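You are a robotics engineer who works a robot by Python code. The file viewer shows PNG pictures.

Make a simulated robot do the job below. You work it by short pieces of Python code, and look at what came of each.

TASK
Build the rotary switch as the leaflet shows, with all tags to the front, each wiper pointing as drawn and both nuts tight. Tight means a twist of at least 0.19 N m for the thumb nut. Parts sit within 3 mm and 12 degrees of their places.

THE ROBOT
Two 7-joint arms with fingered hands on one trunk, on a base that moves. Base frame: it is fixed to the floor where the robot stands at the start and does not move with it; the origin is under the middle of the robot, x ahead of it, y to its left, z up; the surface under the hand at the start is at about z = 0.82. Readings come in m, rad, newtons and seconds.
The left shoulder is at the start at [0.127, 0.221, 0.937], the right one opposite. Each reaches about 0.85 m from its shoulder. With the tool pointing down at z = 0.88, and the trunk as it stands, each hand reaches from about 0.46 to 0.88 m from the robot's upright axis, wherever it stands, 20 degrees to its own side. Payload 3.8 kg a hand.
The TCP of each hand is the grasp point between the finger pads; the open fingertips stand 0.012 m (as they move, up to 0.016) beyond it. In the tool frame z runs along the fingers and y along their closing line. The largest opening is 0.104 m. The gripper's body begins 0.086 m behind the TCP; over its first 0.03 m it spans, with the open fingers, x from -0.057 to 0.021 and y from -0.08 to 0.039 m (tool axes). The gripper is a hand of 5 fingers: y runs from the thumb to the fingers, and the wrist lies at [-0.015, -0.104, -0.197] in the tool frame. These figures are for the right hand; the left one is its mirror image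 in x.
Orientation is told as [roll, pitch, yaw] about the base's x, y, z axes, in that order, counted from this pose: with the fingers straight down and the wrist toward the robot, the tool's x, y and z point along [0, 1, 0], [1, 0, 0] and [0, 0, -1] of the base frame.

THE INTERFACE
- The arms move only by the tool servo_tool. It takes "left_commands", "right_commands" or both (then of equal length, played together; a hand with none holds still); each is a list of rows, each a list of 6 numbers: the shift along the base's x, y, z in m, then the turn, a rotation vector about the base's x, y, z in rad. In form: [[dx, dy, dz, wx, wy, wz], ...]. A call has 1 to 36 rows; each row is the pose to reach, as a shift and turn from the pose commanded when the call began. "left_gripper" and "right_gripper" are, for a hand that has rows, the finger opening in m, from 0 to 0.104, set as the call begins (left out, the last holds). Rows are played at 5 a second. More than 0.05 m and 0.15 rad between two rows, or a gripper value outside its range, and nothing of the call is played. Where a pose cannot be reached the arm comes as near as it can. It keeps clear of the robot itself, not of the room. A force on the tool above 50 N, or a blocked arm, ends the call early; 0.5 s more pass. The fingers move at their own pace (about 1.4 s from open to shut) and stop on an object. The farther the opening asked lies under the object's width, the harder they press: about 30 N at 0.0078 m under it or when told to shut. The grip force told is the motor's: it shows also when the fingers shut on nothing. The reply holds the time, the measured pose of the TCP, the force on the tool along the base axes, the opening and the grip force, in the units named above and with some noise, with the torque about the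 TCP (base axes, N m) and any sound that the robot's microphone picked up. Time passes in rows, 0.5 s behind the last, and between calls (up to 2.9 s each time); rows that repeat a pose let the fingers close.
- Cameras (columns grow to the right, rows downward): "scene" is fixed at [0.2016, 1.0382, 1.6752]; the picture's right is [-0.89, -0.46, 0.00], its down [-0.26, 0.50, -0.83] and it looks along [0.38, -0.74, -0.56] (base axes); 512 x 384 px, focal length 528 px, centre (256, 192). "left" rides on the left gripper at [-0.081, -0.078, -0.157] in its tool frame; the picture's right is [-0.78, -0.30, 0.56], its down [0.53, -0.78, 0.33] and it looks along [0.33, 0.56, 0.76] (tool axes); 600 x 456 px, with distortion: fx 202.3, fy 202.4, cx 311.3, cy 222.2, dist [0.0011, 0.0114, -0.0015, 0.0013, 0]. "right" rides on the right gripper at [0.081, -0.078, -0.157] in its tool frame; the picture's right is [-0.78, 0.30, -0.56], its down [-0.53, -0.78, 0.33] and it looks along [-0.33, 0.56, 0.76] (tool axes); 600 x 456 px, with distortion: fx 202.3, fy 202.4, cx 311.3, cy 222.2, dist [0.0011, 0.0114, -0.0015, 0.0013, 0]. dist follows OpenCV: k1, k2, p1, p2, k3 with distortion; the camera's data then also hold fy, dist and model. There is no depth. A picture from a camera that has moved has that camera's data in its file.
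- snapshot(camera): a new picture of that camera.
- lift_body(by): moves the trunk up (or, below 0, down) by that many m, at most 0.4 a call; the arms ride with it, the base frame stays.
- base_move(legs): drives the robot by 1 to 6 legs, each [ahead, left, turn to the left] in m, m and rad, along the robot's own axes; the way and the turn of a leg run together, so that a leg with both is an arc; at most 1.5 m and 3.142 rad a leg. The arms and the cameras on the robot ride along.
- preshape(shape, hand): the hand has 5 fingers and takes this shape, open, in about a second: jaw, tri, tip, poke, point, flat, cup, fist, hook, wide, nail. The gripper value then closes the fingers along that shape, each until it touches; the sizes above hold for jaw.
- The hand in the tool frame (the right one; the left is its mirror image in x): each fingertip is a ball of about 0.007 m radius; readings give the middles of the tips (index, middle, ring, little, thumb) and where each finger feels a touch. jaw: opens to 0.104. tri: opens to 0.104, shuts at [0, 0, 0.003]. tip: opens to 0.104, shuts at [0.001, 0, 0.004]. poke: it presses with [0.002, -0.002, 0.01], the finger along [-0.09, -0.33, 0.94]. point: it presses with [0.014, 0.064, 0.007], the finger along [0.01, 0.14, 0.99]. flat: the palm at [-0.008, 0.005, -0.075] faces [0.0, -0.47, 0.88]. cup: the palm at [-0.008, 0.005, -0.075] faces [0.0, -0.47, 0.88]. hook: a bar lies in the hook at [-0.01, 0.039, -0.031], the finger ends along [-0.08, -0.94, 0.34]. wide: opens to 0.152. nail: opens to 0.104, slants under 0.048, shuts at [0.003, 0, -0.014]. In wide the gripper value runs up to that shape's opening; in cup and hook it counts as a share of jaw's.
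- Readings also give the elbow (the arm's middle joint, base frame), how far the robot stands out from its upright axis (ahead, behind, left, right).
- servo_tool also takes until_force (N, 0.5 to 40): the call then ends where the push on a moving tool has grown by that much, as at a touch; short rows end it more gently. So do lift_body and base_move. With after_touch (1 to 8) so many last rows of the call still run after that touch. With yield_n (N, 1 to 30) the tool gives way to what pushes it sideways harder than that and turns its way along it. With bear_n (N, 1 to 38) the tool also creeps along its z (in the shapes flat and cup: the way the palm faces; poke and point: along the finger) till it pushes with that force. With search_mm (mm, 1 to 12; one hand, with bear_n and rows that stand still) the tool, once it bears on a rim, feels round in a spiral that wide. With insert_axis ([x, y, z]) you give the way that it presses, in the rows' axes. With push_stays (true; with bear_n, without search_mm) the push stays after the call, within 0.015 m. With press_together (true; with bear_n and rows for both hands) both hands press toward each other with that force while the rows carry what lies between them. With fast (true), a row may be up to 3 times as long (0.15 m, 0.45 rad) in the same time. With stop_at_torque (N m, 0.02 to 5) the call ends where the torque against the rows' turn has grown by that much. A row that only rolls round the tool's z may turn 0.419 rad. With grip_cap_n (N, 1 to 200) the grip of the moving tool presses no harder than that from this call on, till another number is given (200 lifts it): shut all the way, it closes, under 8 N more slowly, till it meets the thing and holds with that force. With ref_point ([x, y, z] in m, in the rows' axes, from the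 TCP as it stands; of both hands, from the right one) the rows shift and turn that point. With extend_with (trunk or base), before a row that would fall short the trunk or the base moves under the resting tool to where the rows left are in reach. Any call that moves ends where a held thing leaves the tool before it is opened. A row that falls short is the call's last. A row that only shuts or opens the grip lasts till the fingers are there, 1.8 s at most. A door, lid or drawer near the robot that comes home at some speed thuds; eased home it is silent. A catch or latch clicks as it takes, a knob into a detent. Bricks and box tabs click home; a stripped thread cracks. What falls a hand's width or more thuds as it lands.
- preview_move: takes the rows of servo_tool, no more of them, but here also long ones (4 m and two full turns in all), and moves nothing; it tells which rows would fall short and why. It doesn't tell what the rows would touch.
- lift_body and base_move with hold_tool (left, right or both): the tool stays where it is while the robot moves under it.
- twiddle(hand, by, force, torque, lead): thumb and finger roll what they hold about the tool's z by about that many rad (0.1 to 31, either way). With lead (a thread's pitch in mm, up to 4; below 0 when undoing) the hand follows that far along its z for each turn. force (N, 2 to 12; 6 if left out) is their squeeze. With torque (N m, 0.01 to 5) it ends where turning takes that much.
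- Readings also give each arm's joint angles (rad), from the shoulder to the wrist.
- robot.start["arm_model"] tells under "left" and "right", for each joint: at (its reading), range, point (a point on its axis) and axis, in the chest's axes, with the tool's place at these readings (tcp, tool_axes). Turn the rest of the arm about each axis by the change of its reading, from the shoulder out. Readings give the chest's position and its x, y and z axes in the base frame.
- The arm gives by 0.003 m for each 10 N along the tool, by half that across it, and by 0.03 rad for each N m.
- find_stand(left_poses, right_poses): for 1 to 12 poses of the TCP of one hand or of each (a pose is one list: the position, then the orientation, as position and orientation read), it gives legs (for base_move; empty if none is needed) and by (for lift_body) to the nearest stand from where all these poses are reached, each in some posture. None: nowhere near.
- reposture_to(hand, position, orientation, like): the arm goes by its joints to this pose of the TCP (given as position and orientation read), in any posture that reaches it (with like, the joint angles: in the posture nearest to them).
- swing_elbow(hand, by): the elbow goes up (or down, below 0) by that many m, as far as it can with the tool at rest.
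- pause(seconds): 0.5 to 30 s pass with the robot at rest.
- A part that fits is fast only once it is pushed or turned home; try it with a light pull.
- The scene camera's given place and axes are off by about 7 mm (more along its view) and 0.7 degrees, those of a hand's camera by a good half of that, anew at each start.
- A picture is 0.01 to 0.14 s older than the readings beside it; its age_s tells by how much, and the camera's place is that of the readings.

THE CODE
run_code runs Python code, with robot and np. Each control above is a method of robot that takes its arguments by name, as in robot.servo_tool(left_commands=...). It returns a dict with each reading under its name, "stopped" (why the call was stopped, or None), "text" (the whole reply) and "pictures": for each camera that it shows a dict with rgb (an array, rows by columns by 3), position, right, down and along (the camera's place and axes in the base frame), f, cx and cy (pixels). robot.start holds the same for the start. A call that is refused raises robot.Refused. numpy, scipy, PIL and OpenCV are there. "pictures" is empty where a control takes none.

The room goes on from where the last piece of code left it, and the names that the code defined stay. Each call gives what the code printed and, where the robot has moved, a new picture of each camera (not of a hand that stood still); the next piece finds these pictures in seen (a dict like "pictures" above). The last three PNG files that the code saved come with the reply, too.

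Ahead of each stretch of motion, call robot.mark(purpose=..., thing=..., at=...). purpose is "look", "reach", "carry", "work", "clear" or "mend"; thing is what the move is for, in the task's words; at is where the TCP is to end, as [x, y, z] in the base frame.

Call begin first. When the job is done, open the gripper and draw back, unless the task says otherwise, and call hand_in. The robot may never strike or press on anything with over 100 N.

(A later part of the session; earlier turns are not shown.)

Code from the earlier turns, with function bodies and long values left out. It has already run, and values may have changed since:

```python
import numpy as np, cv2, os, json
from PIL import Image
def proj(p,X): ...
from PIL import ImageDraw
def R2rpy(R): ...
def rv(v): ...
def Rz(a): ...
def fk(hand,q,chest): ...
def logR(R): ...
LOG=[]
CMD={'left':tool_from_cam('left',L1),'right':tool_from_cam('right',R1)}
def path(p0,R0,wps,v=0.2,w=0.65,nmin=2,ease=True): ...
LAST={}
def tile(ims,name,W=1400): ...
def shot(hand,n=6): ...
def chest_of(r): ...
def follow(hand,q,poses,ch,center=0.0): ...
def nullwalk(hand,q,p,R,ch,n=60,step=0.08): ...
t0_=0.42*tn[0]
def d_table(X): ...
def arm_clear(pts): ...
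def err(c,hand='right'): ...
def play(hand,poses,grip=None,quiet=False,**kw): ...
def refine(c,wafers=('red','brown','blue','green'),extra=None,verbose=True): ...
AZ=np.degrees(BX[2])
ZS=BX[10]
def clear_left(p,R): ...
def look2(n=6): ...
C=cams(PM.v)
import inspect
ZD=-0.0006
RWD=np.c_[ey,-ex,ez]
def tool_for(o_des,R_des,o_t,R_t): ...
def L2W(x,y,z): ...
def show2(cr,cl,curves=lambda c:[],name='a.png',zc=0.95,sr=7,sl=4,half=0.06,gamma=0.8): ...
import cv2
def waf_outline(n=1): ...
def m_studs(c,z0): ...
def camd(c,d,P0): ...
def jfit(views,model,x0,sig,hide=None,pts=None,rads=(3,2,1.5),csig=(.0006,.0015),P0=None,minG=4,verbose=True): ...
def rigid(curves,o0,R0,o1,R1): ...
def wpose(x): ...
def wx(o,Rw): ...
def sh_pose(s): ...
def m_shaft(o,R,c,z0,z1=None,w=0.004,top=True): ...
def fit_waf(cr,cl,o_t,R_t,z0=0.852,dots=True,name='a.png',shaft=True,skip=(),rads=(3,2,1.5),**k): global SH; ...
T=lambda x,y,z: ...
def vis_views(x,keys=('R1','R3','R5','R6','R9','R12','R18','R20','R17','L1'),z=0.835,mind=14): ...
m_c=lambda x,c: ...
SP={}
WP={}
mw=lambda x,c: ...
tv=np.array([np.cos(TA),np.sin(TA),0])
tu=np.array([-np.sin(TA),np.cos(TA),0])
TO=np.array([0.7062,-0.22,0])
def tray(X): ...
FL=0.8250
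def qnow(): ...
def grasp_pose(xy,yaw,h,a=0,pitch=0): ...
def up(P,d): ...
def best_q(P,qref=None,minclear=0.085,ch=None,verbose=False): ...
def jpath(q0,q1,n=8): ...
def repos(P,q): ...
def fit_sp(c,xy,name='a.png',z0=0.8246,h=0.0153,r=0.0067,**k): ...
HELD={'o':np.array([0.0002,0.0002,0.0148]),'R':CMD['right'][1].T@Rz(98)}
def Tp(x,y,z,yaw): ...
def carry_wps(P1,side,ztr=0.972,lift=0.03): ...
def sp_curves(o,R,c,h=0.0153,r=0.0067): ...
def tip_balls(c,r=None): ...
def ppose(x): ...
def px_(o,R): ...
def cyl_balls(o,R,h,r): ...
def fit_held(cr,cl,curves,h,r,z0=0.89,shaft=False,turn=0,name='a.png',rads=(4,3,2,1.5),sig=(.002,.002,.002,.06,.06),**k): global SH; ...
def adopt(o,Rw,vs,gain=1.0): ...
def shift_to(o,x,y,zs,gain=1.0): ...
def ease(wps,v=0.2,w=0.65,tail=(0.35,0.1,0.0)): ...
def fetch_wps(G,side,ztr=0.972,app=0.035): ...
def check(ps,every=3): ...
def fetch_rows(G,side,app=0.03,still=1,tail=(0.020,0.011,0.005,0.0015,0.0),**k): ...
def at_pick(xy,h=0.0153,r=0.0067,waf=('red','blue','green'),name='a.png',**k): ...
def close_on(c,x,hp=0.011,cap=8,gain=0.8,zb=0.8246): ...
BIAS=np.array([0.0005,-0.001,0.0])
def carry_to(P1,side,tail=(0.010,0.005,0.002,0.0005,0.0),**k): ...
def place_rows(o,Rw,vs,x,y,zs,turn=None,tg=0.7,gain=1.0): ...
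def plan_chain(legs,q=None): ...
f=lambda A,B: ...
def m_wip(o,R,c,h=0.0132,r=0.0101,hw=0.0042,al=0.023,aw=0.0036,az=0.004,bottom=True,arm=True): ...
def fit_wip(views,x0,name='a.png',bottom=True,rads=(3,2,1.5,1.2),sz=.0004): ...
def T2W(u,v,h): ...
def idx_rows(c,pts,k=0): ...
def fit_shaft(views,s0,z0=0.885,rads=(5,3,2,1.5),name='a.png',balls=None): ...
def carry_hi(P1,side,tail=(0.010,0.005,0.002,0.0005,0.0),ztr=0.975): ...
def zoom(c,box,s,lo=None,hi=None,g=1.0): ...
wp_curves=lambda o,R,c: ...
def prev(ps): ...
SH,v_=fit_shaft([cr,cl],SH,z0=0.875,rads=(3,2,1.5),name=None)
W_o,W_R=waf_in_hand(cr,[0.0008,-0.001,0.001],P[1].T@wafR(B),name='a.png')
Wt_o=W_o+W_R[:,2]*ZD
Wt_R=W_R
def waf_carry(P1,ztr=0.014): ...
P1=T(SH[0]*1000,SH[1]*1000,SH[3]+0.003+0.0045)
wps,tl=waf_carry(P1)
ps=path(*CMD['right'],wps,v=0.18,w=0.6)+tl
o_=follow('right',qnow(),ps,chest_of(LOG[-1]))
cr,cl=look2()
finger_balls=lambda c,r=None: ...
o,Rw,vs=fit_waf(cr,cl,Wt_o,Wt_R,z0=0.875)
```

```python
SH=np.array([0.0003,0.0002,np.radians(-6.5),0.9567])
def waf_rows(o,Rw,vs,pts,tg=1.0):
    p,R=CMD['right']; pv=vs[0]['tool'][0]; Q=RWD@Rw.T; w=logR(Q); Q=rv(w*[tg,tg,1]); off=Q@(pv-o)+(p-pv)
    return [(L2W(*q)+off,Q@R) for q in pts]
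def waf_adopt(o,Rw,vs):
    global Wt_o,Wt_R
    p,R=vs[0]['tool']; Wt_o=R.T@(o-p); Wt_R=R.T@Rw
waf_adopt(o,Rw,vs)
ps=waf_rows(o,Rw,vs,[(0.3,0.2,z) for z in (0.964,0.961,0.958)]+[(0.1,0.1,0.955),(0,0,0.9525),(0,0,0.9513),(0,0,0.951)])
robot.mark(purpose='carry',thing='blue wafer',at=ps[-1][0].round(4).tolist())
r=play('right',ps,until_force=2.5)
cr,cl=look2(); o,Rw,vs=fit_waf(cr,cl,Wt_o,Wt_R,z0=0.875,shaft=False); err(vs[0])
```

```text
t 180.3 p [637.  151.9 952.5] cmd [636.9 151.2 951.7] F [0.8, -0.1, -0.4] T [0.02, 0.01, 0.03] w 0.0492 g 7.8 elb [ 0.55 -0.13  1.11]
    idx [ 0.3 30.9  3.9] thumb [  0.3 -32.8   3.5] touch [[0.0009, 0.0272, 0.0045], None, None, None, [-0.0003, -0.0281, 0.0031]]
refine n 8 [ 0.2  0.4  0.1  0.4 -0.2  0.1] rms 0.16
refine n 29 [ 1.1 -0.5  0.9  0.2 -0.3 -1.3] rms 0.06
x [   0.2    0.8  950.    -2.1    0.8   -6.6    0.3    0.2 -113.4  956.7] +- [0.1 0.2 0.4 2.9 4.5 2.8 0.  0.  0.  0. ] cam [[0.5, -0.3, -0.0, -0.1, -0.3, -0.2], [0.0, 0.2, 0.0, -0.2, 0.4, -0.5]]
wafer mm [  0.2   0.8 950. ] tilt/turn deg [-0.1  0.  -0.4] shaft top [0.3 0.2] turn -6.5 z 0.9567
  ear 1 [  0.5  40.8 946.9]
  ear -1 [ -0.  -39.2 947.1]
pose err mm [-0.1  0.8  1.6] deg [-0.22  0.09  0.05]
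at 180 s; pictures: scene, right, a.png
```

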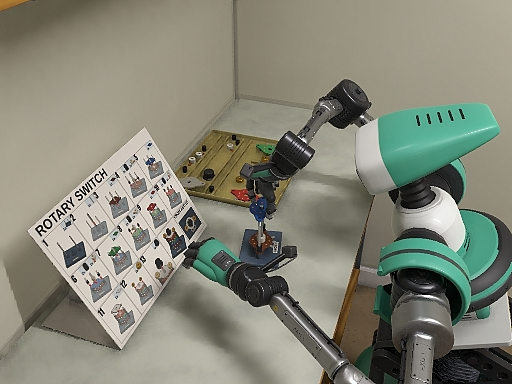

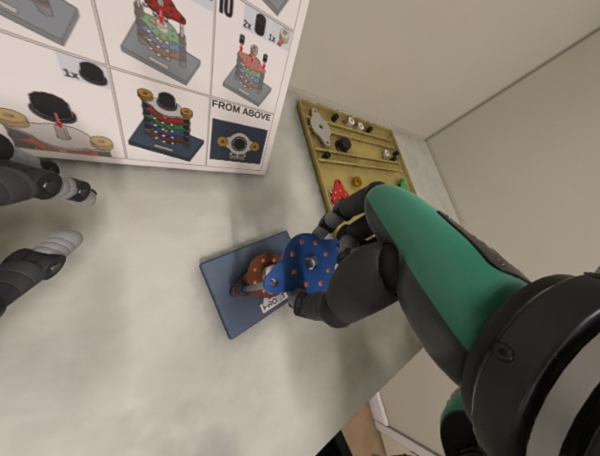

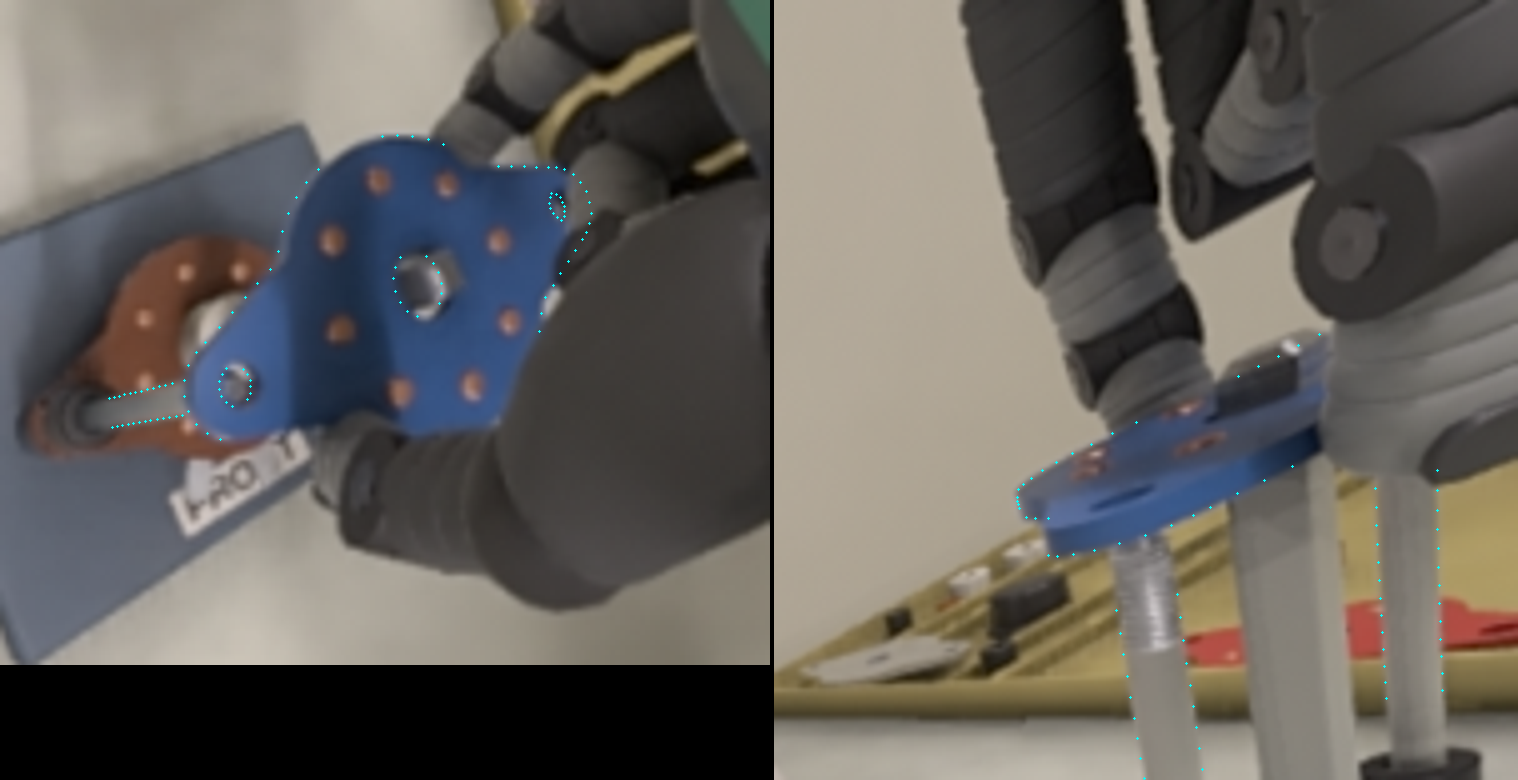

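```python
waf_adopt(o,Rw,vs)
ps=waf_rows(o,Rw,vs,[(0,0,z) for z in (0.9497,0.949,0.948,0.9465,0.9445,0.941,0.937,0.933)])
robot.mark(purpose='carry',thing='blue wafer',at=ps[-1][0].round(4).tolist())
r=play('right',ps,until_force=2.0)
cr,cl=look2(); o,Rw,vs=fit_waf(cr,cl,Wt_o,Wt_R,z0=0.875,shaft=False); err(vs[0])
```

```text
t 182.3 p [637.3 149.3 933.4] cmd [637.  150.3 934.7] F [-0.1, 0.3, -0.1] T [0.03, -0.01, 0.0] w 0.0492 g 7.9 elb [ 0.56 -0.14  1.11]
    idx [ 0.3 30.9  3.9] thumb [  0.6 -33.8   3.4] touch [[0.0005, 0.0268, 0.004], None, None, None, [0.0004, -0.0273, 0.0033]]
refine n 7 [ 0.1 -0.3  0.3  0.4 -0.3 -0.5] rms 0.07
refine n 29 [ 1.2 -0.6  0.8  0.2 -0.2 -1.3] rms 0.07
x [   0.3    0.1  932.2  -19.    23.1    6.3    0.3    0.2 -113.4  956.7] +- [0.1 0.2 0.2 3.7 5.7 2.6 0.  0.  0.  0. ] cam [[0.0, 0.3, 0.1, -0.1, -0.8, 0.1], [0.1, 0.0, 0.5, 0.0, 0.3, -1.0]]
wafer mm [  0.3   0.1 932.2] tilt/turn deg [-1.1  1.3  0.4] shaft top [0.3 0.2] turn -6.5 z 0.9567
  ear 1 [ -0.   40.1 928.5]
  ear -1 [  0.5 -39.9 930. ]
pose err mm [0.4 0.5 0.3] deg [-0.28  0.07  0.23]
at 182 s; pictures: scene, right, a.png
```

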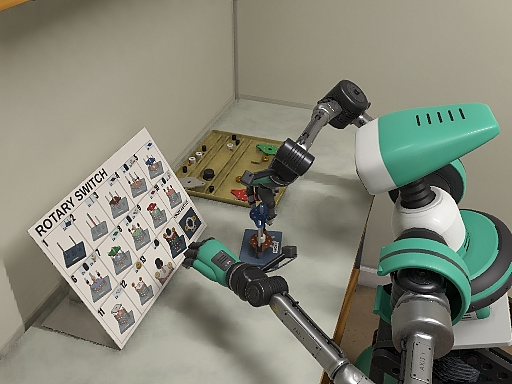

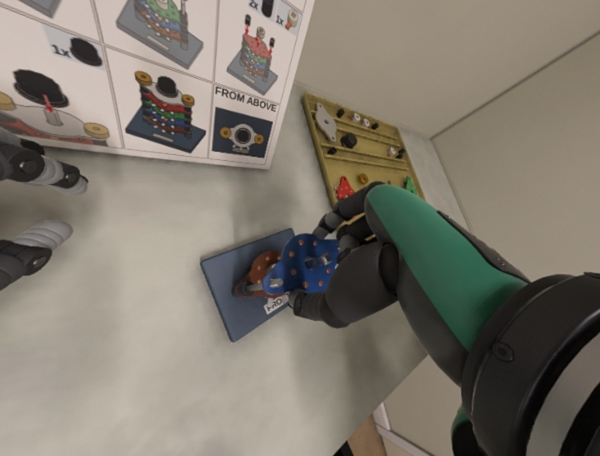

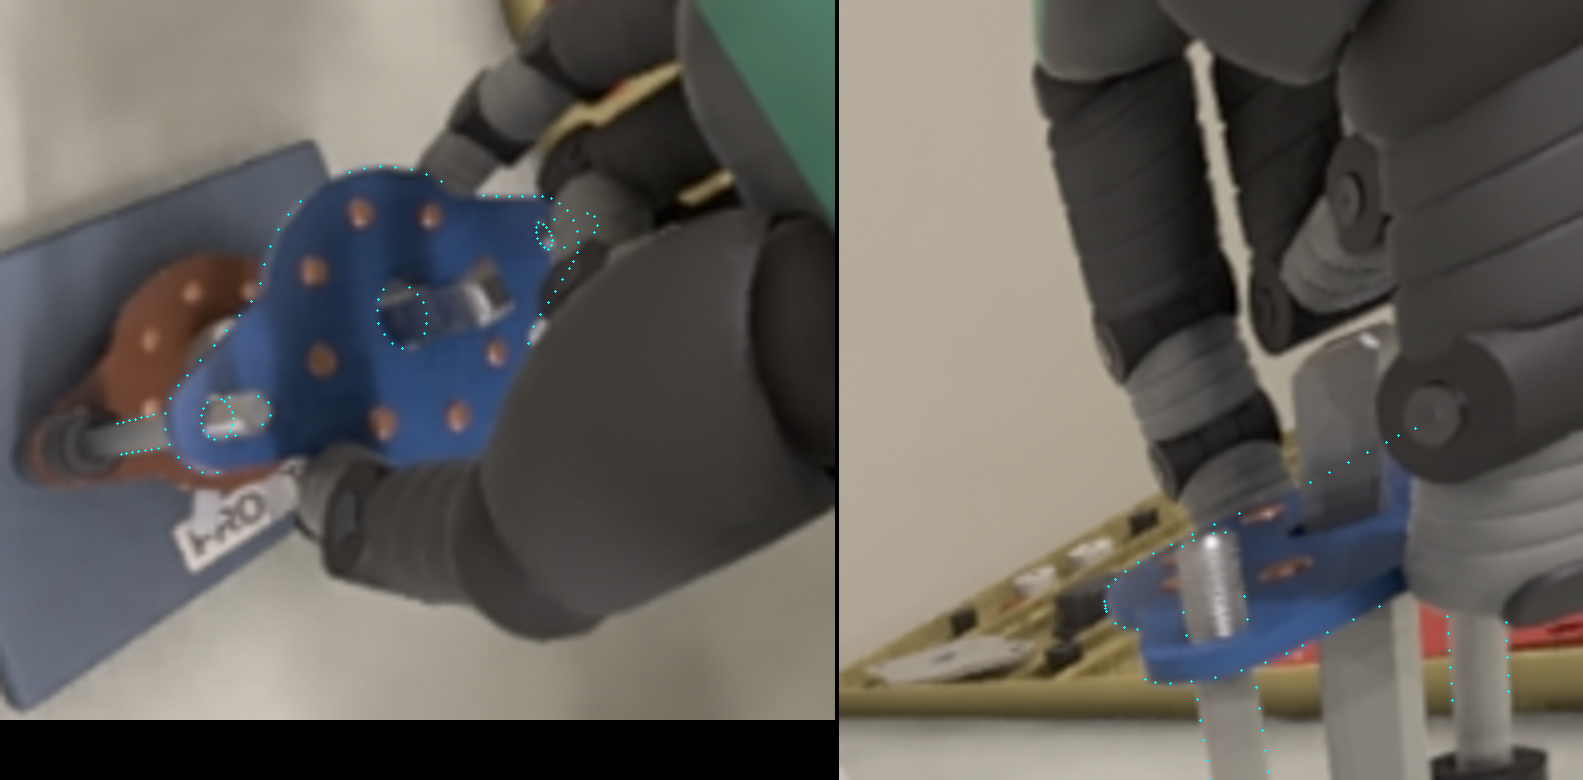

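```python
def stand_test(P):
    r_=robot.find_stand(right_poses=[[float(v) for v in np.r_[P[0],R2rpy(P[1])]]]); return r_.get('legs'),r_.get('by')
for nm,key,ang in (('W3','3',-100),('W2','2',95.7)):
    for yw_,sg in ((98,-1),(85,-1),(-82,1),(-70,1)):
        for a in (15,20,25,30,35,40):
            G=grasp_pose(WP[key],yw_,0.011,a=sg*a); q=best_q(up(G,0.03))
            if q is not None and q[3]>0.45: break
        else: print(nm,yw_,'no pick'); continue
        o_t=G[1].T@(np.r_[WP[key][:2],FL]-G[0]); R_t=G[1].T@Rz(ang); out=[]
        for tn,ta in (('FRONT',AZ+180),('LEFT',AZ+90)):
            P=tool_for(L2W(0,0,0.948),Rz(ta),o_t,R_t); q2=best_q(P)
            out.append((tn,np.degrees(R2rpy(P[1])[2]).round(0),None if q2 is None else q2.round(1).tolist(),float(clear_left(*P)),stand_test(P)))
        print(nm,yw_,'lean',a,q.round(1)); [print('     ',x) for x in out]
```

```text
Traceback (most recent call last):
  File "code148", line 11, in <module>
    P=tool_for(L2W(0,0,0.948),Rz(ta),o_t,R_t); q2=best_q(P)
                                                  ~~~~~~^^^
  File "code105", line 7, in best_q
    mg=np.minimum(qq-rg[:,0],rg[:,1]-qq).min(); cl_=arm_clear(pts)
                                                    ~~~~~~~~~^^^^^
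  File "code36", line 7, in arm_clear
    d1=d_table(seg(pts[1],pts[3],8)).min()-0.05; d2=d_table(pts[3:4]).min()-0.065; d3=d_table(seg(pts[4],pts[5],8)).min()-0.035; d4=d_table(seg(pts[3],pts[4],5)).min()-0.045
       ~~~~~~~^^^^^^^^^^^^^^^^^^^^^^
  File "code36", line 4, in d_table
    a=t0_-X@tn; z=X[:,2]; dz=np.maximum(z-0.822,0)+np.maximum(0.785-z,0)
          ~^~~
numpy._core._exceptions._UFuncNoLoopError: ufunc 'matmul' did not contain a loop with signature matching types (dtype('float64'), dtype('<U5')) -> None
at 182 s; pictures: none, as the robot has not moved
```

```python
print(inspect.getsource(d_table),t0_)
tn=np.array([1,0.152,0]); tn/=np.linalg.norm(tn); print(t0_/tn[0])
print(arm_clear(fk('right',np.array([1.96,1.04,-1.21,1.83,2.06,-1.39,-0.71]),chest_of(LOG[-1]))[2]))
def _t():
  for nm,key,ang in (('W3','3',-100),('W2','2',95.7)):
    for yw_,sg in ((98,-1),(85,-1),(-82,1),(-70,1)):
        for a in (15,20,25,30,35,40):
            G=grasp_pose(WP[key],yw_,0.011,a=sg*a); q=best_q(up(G,0.03))
            if q is not None and q[3]>0.45: break
        else: print(nm,yw_,'no pick'); continue
        o_t=G[1].T@(np.r_[WP[key][:2],FL]-G[0]); R_t=G[1].T@Rz(ang); out=[]
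        for tnm,ta in (('FRONT',AZ+180),('LEFT',AZ+90)):
            P=tool_for(L2W(0,0,0.948),Rz(ta),o_t,R_t); q2=best_q(P)
            out.append((tnm,float(np.degrees(R2rpy(P[1])[2]).round(0)),None if q2 is None else q2.round(1).tolist(),float(clear_left(*P)),stand_test(P)))
        print(nm,yw_,'lean',a,q.round(1)); [print('     ',x) for x in out]
_t()
```

```text
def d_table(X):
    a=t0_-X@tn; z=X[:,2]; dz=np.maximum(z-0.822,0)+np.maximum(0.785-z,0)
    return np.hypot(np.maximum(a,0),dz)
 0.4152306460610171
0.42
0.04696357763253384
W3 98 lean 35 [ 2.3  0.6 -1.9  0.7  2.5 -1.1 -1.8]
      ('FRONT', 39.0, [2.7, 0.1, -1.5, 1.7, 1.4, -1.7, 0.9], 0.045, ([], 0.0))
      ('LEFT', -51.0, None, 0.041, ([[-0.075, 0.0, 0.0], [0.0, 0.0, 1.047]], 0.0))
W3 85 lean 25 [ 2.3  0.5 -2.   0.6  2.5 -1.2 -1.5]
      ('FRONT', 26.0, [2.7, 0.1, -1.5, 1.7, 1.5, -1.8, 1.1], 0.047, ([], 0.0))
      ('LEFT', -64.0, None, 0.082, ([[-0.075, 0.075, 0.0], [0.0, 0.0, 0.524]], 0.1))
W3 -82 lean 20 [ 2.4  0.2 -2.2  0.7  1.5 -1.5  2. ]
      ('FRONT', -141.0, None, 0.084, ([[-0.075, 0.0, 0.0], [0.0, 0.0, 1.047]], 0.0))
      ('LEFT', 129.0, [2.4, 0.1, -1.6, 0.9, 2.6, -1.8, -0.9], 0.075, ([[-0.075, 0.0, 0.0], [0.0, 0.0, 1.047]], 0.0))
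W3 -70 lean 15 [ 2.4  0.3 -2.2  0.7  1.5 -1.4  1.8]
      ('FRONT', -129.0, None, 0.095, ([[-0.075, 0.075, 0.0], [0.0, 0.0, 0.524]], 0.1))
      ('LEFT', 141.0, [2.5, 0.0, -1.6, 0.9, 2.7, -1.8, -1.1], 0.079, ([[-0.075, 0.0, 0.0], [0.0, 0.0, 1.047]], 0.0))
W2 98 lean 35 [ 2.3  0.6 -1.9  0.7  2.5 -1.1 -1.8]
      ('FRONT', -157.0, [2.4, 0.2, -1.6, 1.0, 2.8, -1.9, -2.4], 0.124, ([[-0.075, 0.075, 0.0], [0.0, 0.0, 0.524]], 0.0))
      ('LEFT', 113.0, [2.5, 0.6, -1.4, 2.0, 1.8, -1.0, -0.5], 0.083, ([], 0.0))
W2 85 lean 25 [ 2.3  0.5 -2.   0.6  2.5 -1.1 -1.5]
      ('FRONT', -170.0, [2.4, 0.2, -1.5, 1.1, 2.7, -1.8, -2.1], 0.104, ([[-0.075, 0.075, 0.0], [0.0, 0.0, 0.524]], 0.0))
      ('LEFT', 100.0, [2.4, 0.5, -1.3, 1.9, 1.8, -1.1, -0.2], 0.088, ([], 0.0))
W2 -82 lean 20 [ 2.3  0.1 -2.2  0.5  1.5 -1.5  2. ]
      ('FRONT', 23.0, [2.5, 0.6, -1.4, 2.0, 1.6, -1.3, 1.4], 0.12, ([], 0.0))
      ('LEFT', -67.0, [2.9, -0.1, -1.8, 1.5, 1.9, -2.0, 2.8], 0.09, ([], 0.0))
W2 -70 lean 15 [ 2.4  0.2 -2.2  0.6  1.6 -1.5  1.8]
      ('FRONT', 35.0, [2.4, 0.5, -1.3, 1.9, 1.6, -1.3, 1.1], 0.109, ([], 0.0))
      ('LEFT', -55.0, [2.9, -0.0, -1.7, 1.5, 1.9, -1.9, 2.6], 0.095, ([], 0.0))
at 182 s; pictures: scene
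```

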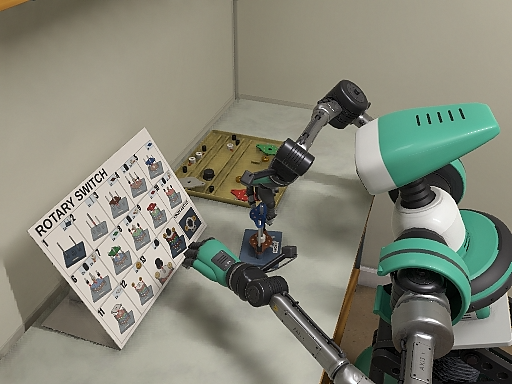

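```python
P=CMD['right']; robot.mark(purpose='clear',thing='blue wafer',at=up(P,0.044)[0].round(4).tolist())
r=play('right',[P,up(P,0.006),up(P,0.024),up(P,0.044)],grip=0.062)
cr,cl=look2(); show2(cr,cl,zc=0.89,name='a.png')
G=grasp_pose(SP['b'],20,0.0110); ps=fetch_rows(G,0,still=0); check(ps)
```

```text
t 184.4 p [637.6 149.2 978. ] cmd [637.  150.3 978.7] F [-0.7, 0.2, 0.7] T [0.02, 0.01, -0.02] w 0.0618 g 0.1 elb [ 0.54 -0.13  1.12]
    idx [-0.5 38.4  4.3] thumb [  0.1 -39.8   3.5] touch None
refine n 9 [-0.2  0.6 -0.5  0.5  0.4  0.3] rms 0.11
refine n 29 [ 1.2 -0.6  0.9  0.3 -0.3 -1.3] rms 0.06
rows 19 min clear 0.077 min margin 0.00 max err 0.0001 end q [ 2.36  1.52 -1.61  2.08  1.49 -1.24  0.41] elbow [ 0.42 -0.47  0.95]
every row is in reach
at 184 s; pictures: scene, right, a.png
```

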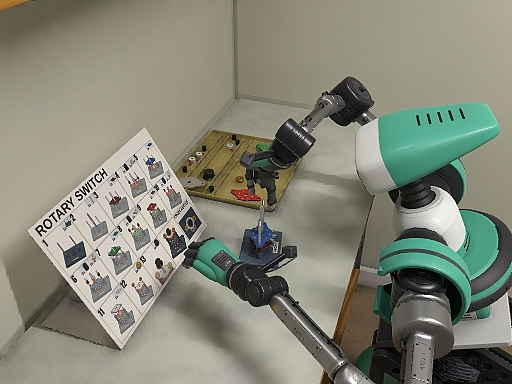

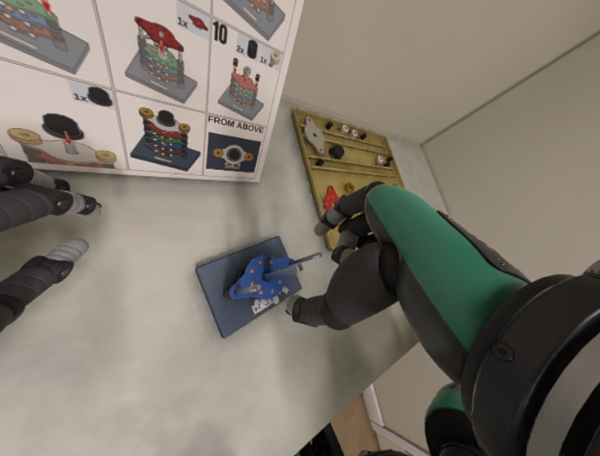

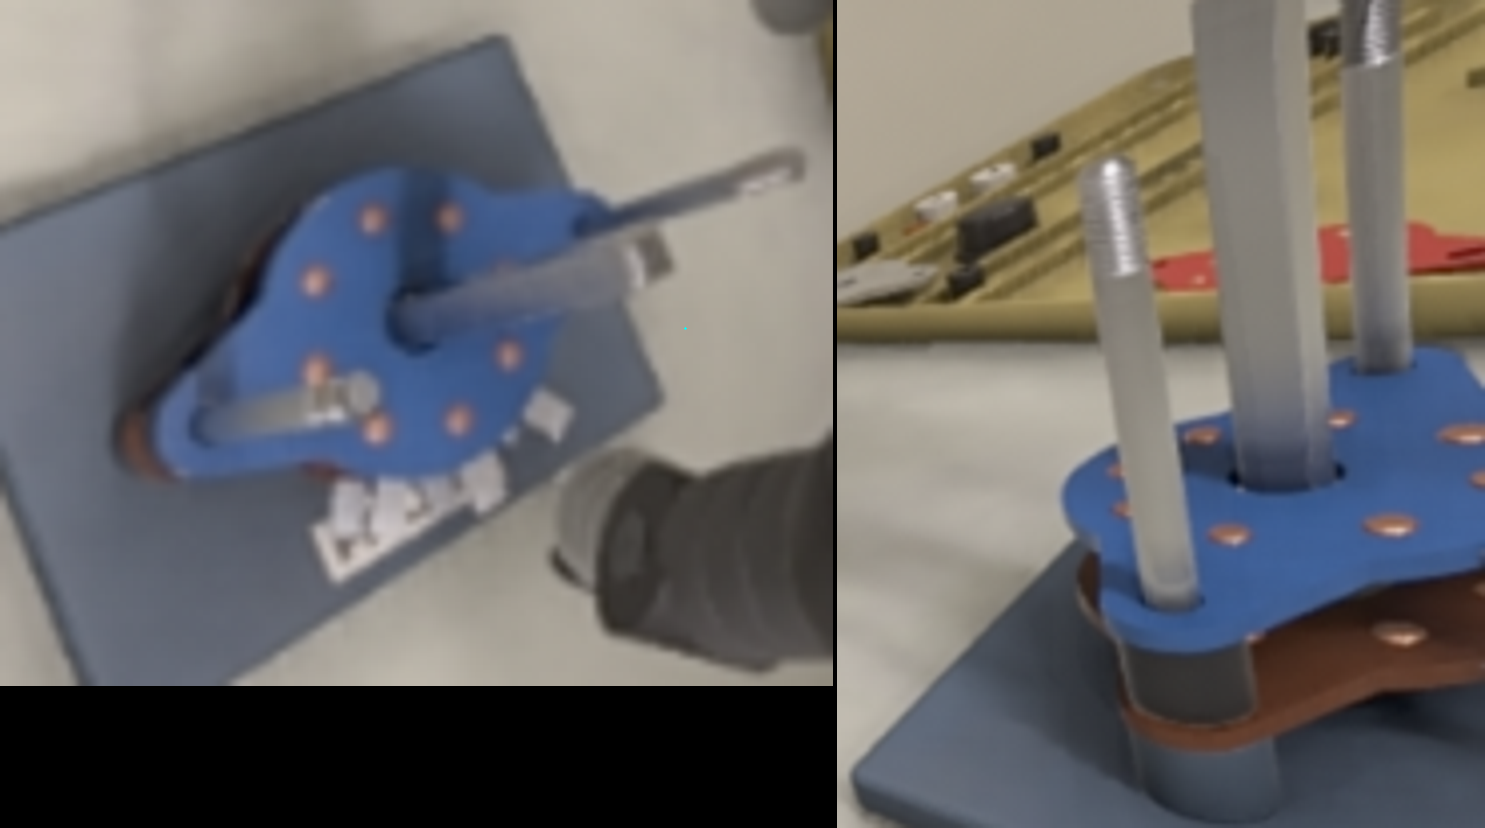

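```python
robot.mark(purpose='reach',thing='spacer',at=G[0].round(4).tolist())
r=play('right',ps,grip=0.025)
c,x=at_pick(SP['b'])
```

```text
t 188.5 p [ 764.7 -229.3  838.1] cmd [ 763.8 -230.   839.5] F [-0.2, 0.1, -0.1] T [0.0, -0.01, -0.02] w 0.025 g 0.1 elb [ 0.42 -0.48  0.95]
    idx [ 0.  18.4  3.8] thumb [ -0.6 -20.9   1.8] touch None
pose err mm [-0.   0.4 -0.7] deg [-0.32 -0.07  0.01]
[ 761.7 -230.2  824.6   15.3    6.8] +- [0.1 0.1 0.  0.  0.1] rms 0.11
pinch-level centre in tool [ 0.1 -2.1  3.2]
at 188 s; pictures: scene, right, a.png
```

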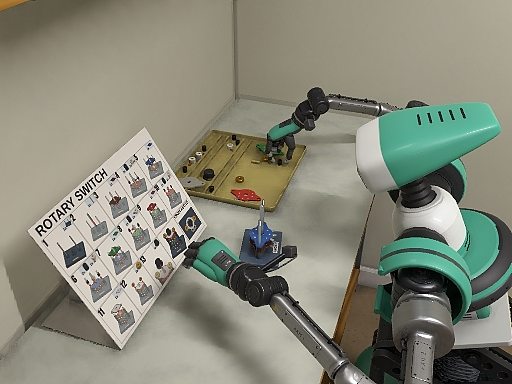

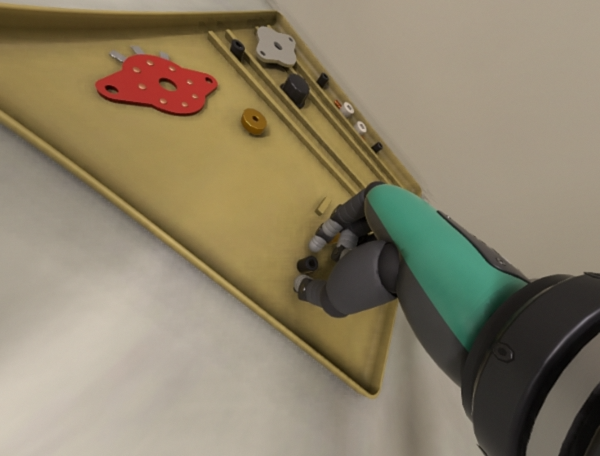

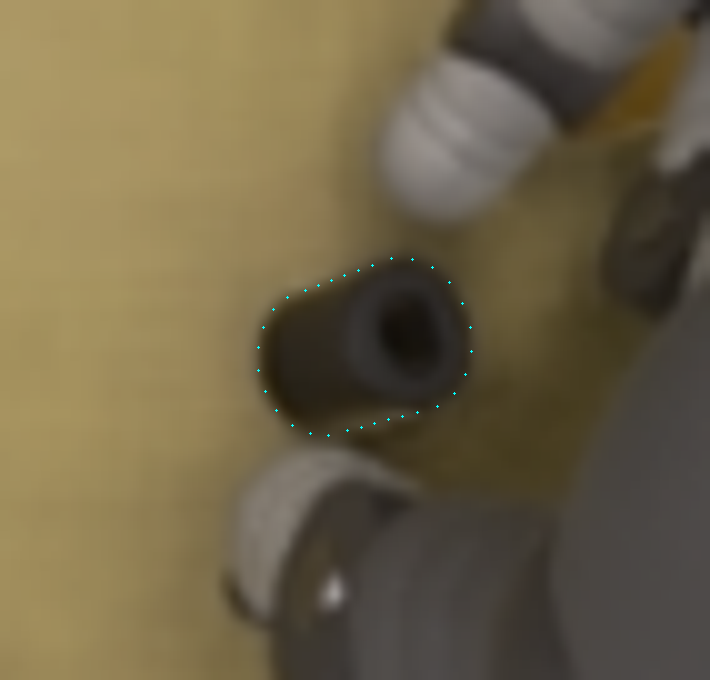

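```python
def sp_carry(c,x,yaw_pick,side,yaw_place,z0):
    global cr,cl,o,Rw,vs
    r,ok=close_on(c,x); HELD['R']=CMD['right'][1].T@Rz(yaw_pick); print(ok,HELD['o'].round(4))
    if not ok: return
    P1=Tp(0,40*side,ZS+0.004,yaw_place); ps=carry_to(P1,side); t=prev(ps)
    o_=follow('right',qnow(),ps,chest_of(LOG[-1])); cl_=min(arm_clear(k[2]) for k in o_); print(t,'clear',round(cl_,3),len(ps))
    if 'every row' not in t or cl_<0.04: return
    robot.mark(purpose='carry',thing='spacer',at=P1[0].round(4).tolist())
    r=play('right',ps); cr,cl=look2(); o,Rw,vs=fit_held(cr,cl,sp_curves,0.0153,0.0067,z0=z0)
sp_carry(c,x,20,1,58,0.89)
```

```text
t 189.3 p [ 762.1 -230.1  839.3] cmd [ 762.6 -230.9  839.5] F [1.0, 0.2, 1.2] T [-0.03, 0.01, -0.01] w 0.0056 g 4.6 elb [ 0.43 -0.47  0.95]
    idx [ 1.2 13.   4.8] thumb [ -0.2 -13.2   4.3] touch [[0.0009, 0.0072, 0.0048], None, None, None, [-0.0001, -0.0068, 0.0037]]
True [ 0.0007 -0.0003  0.0142]
every row is in reach clear 0.078 20
t 193.5 p [622.2 188.8 963. ] cmd [622.6 189.  963.3] F [-0.1, 0.7, -0.2] T [0.0, -0.04, -0.02] w 0.0083 g 3.7 elb [ 0.58 -0.23  1.08]
    idx [ 1.5 12.5  4.2] thumb [  0.2 -12.6   3.3] touch [[0.0007, 0.0068, 0.0034], None, None, None, [-0.0007, -0.0067, 0.0034]]
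refine n 17 [ 0.6 -0.2 -0.5  1.3  0.9 -0.6] rms 0.09
refine n 29 [ 1.2 -0.7  0.8  0.2 -0.2 -1.4] rms 0.07
part mm [  0.6  39.2 948.6] tilt/turn deg [-2.3 -1.  37.6] 
in tool [-0.7 -0.  15.3]
pose err mm [-0.1 -1.   0.6] deg [-0.08 -0.39  0.2 ]
at 194 s; pictures: scene, right, a.png
```

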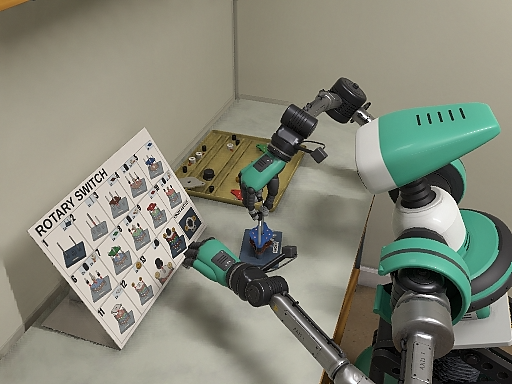

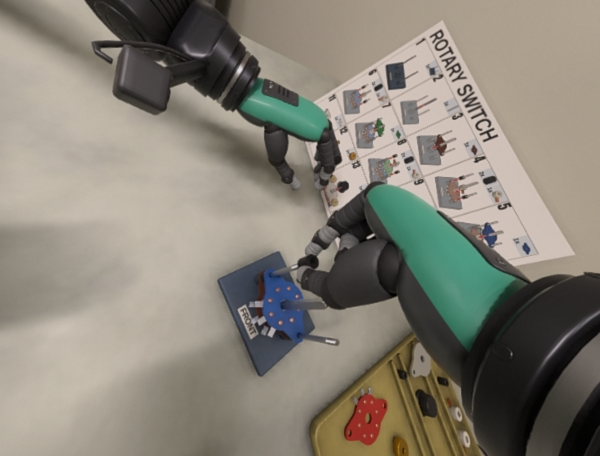

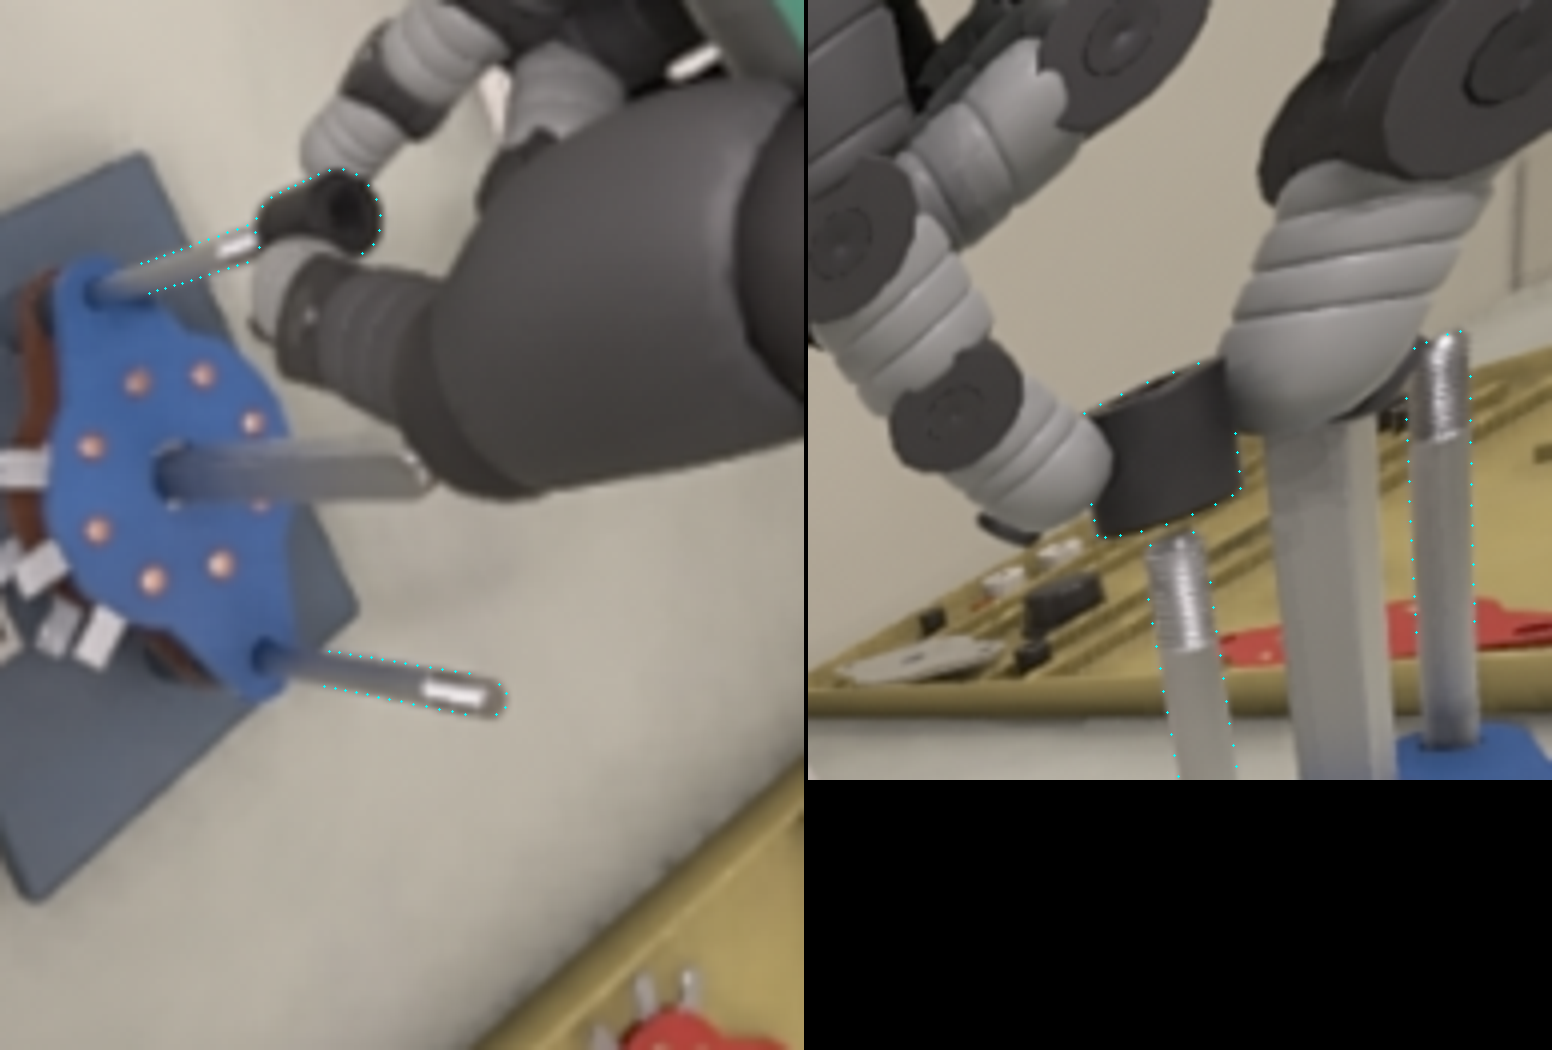

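```python
def sp_lower(side,z0):
    global cr,cl,o,Rw,vs,r
    z=o[2]; ps=place_rows(o,Rw,vs,0,40*side,[0.75*z+0.25*ZS,0.4*z+0.6*ZS,ZS+0.0002,ZS-0.0015,ZS-0.004,ZS-0.008,ZS-0.012],tg=0.5)
    robot.mark(purpose='carry',thing='spacer',at=ps[-1][0].round(4).tolist())
    p,R=vs[0]['tool']; HELD['o']=R.T@(o-p); HELD['R']=R.T@Rw
    r=play('right',ps,until_force=2.5)
    cr,cl=look2(); o,Rw,vs=fit_held(cr,cl,sp_curves,0.0153,0.0067,z0=z0)
sp_lower(1,0.89)
def tray_ortho(c,ur,vr,h,res=0.0002,gain=1.3,step=10):
    us=np.arange(ur[1],ur[0],-res*1000); vv=np.arange(vr[1],vr[0],-res*1000); W=TO+us[None,:,None]*tu/1000+vv[:,None,None]*tv/1000+[0,0,0.8244+h/1000]; uv=proj(c,W).astype(np.float32)
    I=Image.fromarray(np.clip(cv2.remap(c['f32'],uv[...,0],uv[...,1],cv2.INTER_CUBIC)*gain,0,255).astype(np.uint8)); d=ImageDraw.Draw(I)
    for g in range(int(np.ceil(vr[0]/step)*step),vr[1],step):
        y=(vr[1]-g)/res/1000; d.text((2,y-5),str(g),fill=(255,0,0))
        for u in range(int(np.ceil(ur[0]/step)*step),ur[1],step): xx=(ur[1]-u)/res/1000; d.ellipse([xx-1,y-1,xx+1,y+1],fill=(0,255,255))
    for u in range(int(np.ceil(ur[0]/step)*step),ur[1],step): d.text(((ur[1]-u)/res/1000-8,2),str(u),fill=(255,0,0))
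    return I
tile([tray_ortho(C['R21'],(-145,-20),(170,330),8.2),tray_ortho(C['R20'],(-145,-20),(170,330),8.2),tray_ortho(C['R21'],(-145,-20),(170,330),17)],'b.png',W=1900)
```

```text
t 195.3 p [621.6 189.1 946.4] cmd [622.  189.3 947.9] F [0.8, -0.6, -0.4] T [0.03, -0.03, 0.0] w 0.0083 g 3.9 elb [ 0.58 -0.23  1.07]
    idx [ 1.2 11.6  4.2] thumb [  0.2 -12.6   3.3] touch [[0.0001, 0.0061, 0.0047], None, None, None, [-0.0012, -0.007, 0.004]]
refine n 19 [ 0.7 -0.9 -0.  -0.1  0.1 -0.8] rms 0.1
refine n 29 [ 1.1 -0.5  0.8  0.1 -0.3 -1.3] rms 0.07
part mm [ -0.4  40.5 932.6] tilt/turn deg [-0.8  1.6 37.6] 
in tool [-0.5 -0.3 15.2]
pose err mm [-0.3 -0.5 -0.1] deg [-0.29 -0.28  0.16]
at 195 s; pictures: scene, right, a.png, b.png
```

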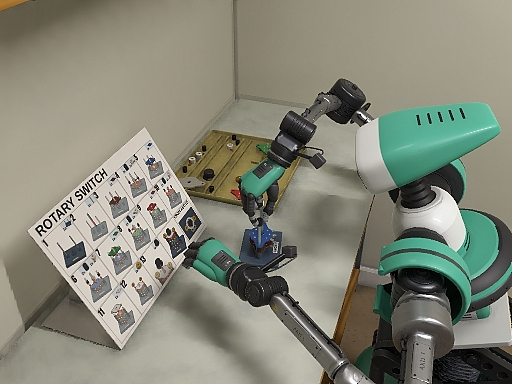

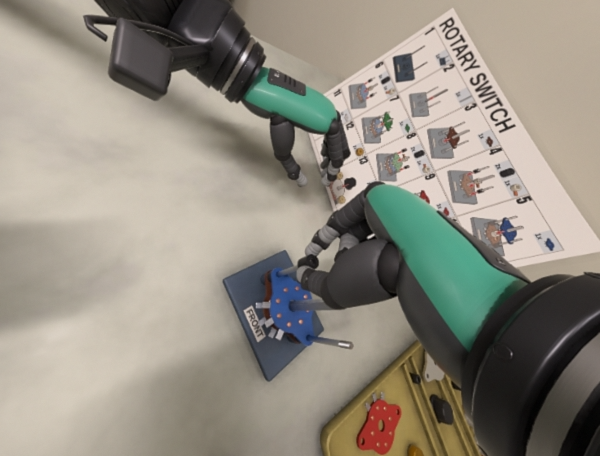

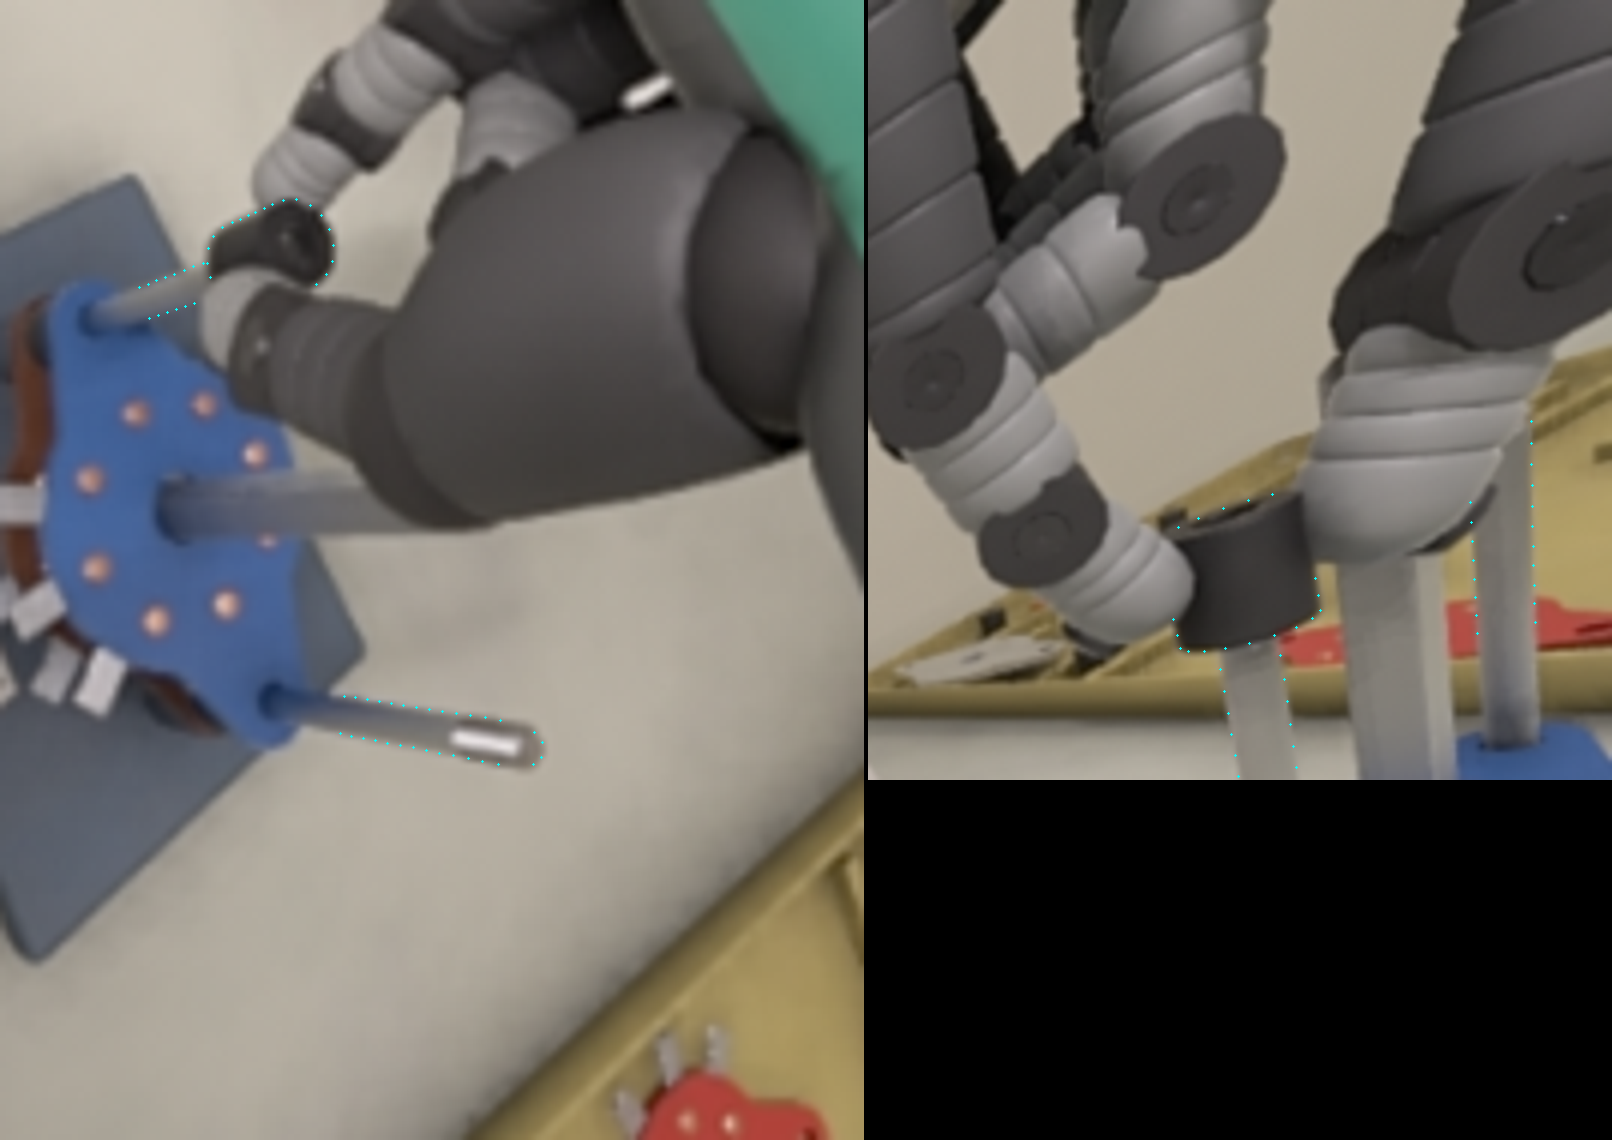

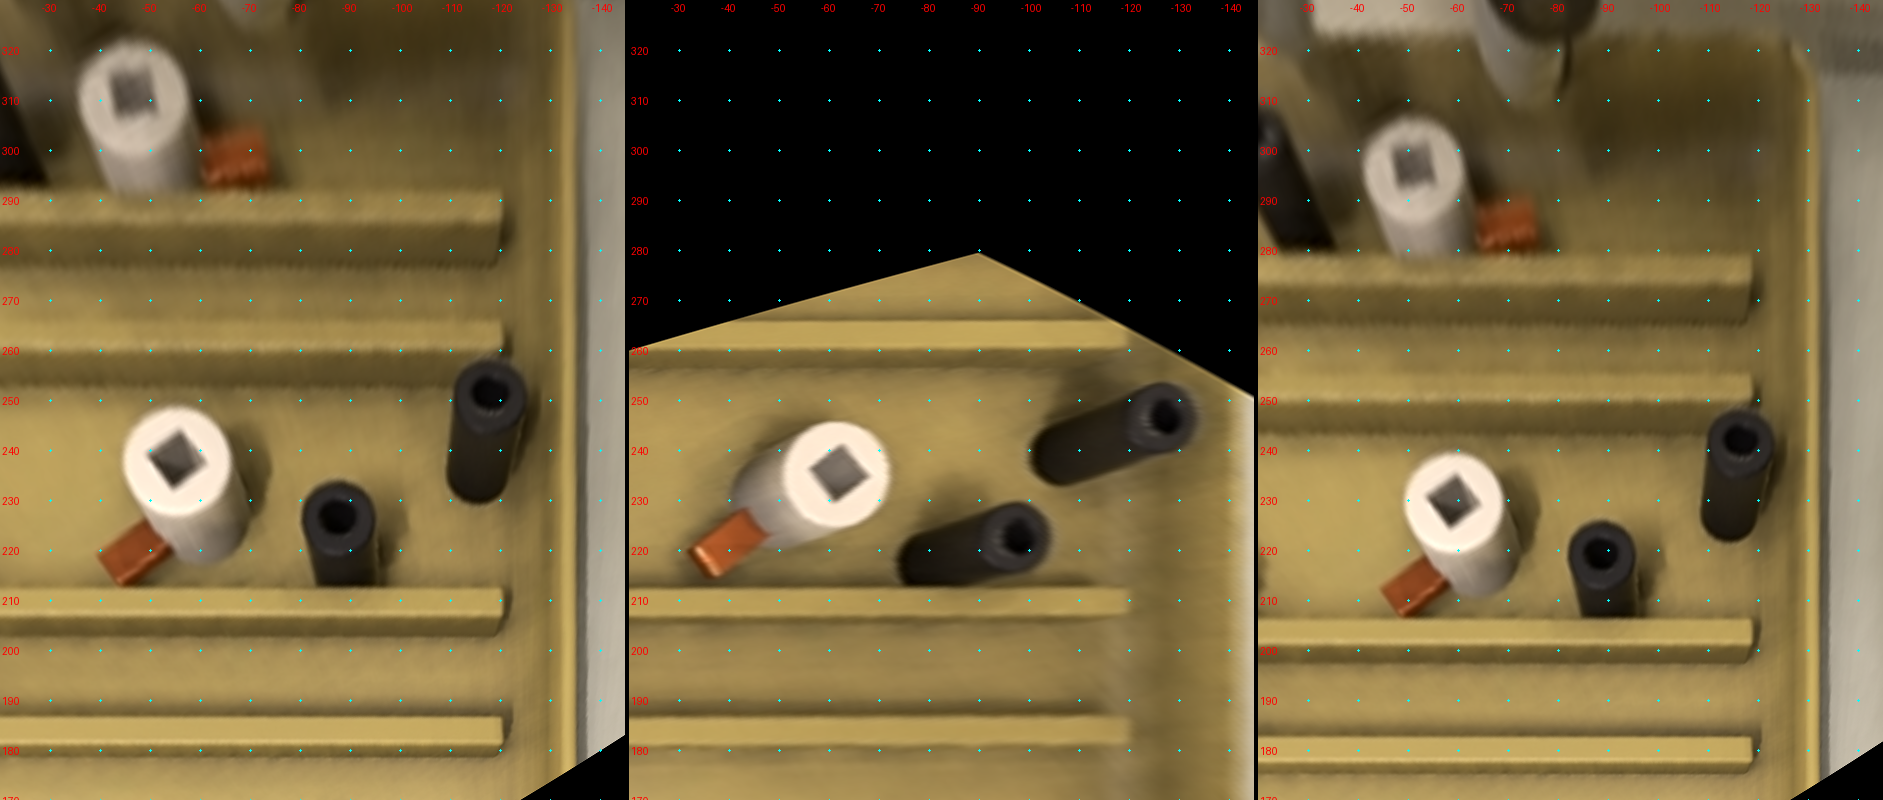

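```python
G=grasp_pose(T2W(-89.4,220.8,0),97,0.0114,a=-23); H=up(G,0.014)
ps=fetch_rows(H,1,app=0.022,tail=(0.012,0.005,0.0015,0.0)); check(ps)
robot.mark(purpose='reach',thing='spacer',at=G[0].round(4).tolist())
r=play('right',ps,grip=0.021)
def tray_state(c,x=None):
    p,R=c['tool']; Tt=np.array(LAST['r']['right_fingertips'])
    for nm,k in (('idx',0),('thumb',4)): X=p+R@Tt[k]; print(nm,tray(X).round(1),'h',round((X[2]-0.8244)*1000,1),end='; ')
    print('part',tray(x).round(1) if x is not None else '')
c=shot('right',8); cr=refine(c,('red','green')); err(cr); x=fit_sp(cr,SP['e'],bottom=False); tray_state(cr,x)
```

```text
rows 23 min clear 0.071 min margin 0.42 max err 0.0001 end q [ 2.1   0.88 -1.29  0.74  2.03 -1.54 -1.73] elbow [ 0.57 -0.36  0.96]
every row is in reach
t 201.1 p [ 937.  -278.1  853.4] cmd [ 936.3 -278.   853.9] F [-0.3, 0.3, 1.4] T [0.01, 0.0, 0.0] w 0.019 g 0.0 elb [ 0.57 -0.37  0.95]
    idx [-0.2 17.8  2.7] thumb [  0.4 -17.8   3.1] touch None
refine n 16 [-0.3  0.9  0.8 -0.7  0.4 -1.5] rms 0.11
pose err mm [-1.3  1.4  1.4] deg [ 0.12 -0.32  0.13]
[ 936.5 -277.2  824.6   15.3    6.5] +- [0.2 0.2 0.  0.  0.1] rms 0.13
idx [-69.7 220.4] h 28.5; thumb [-105.3  219.6] h 27.8; part [-88.3 220.2]
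at 201 s; pictures: scene, right, a.png
```

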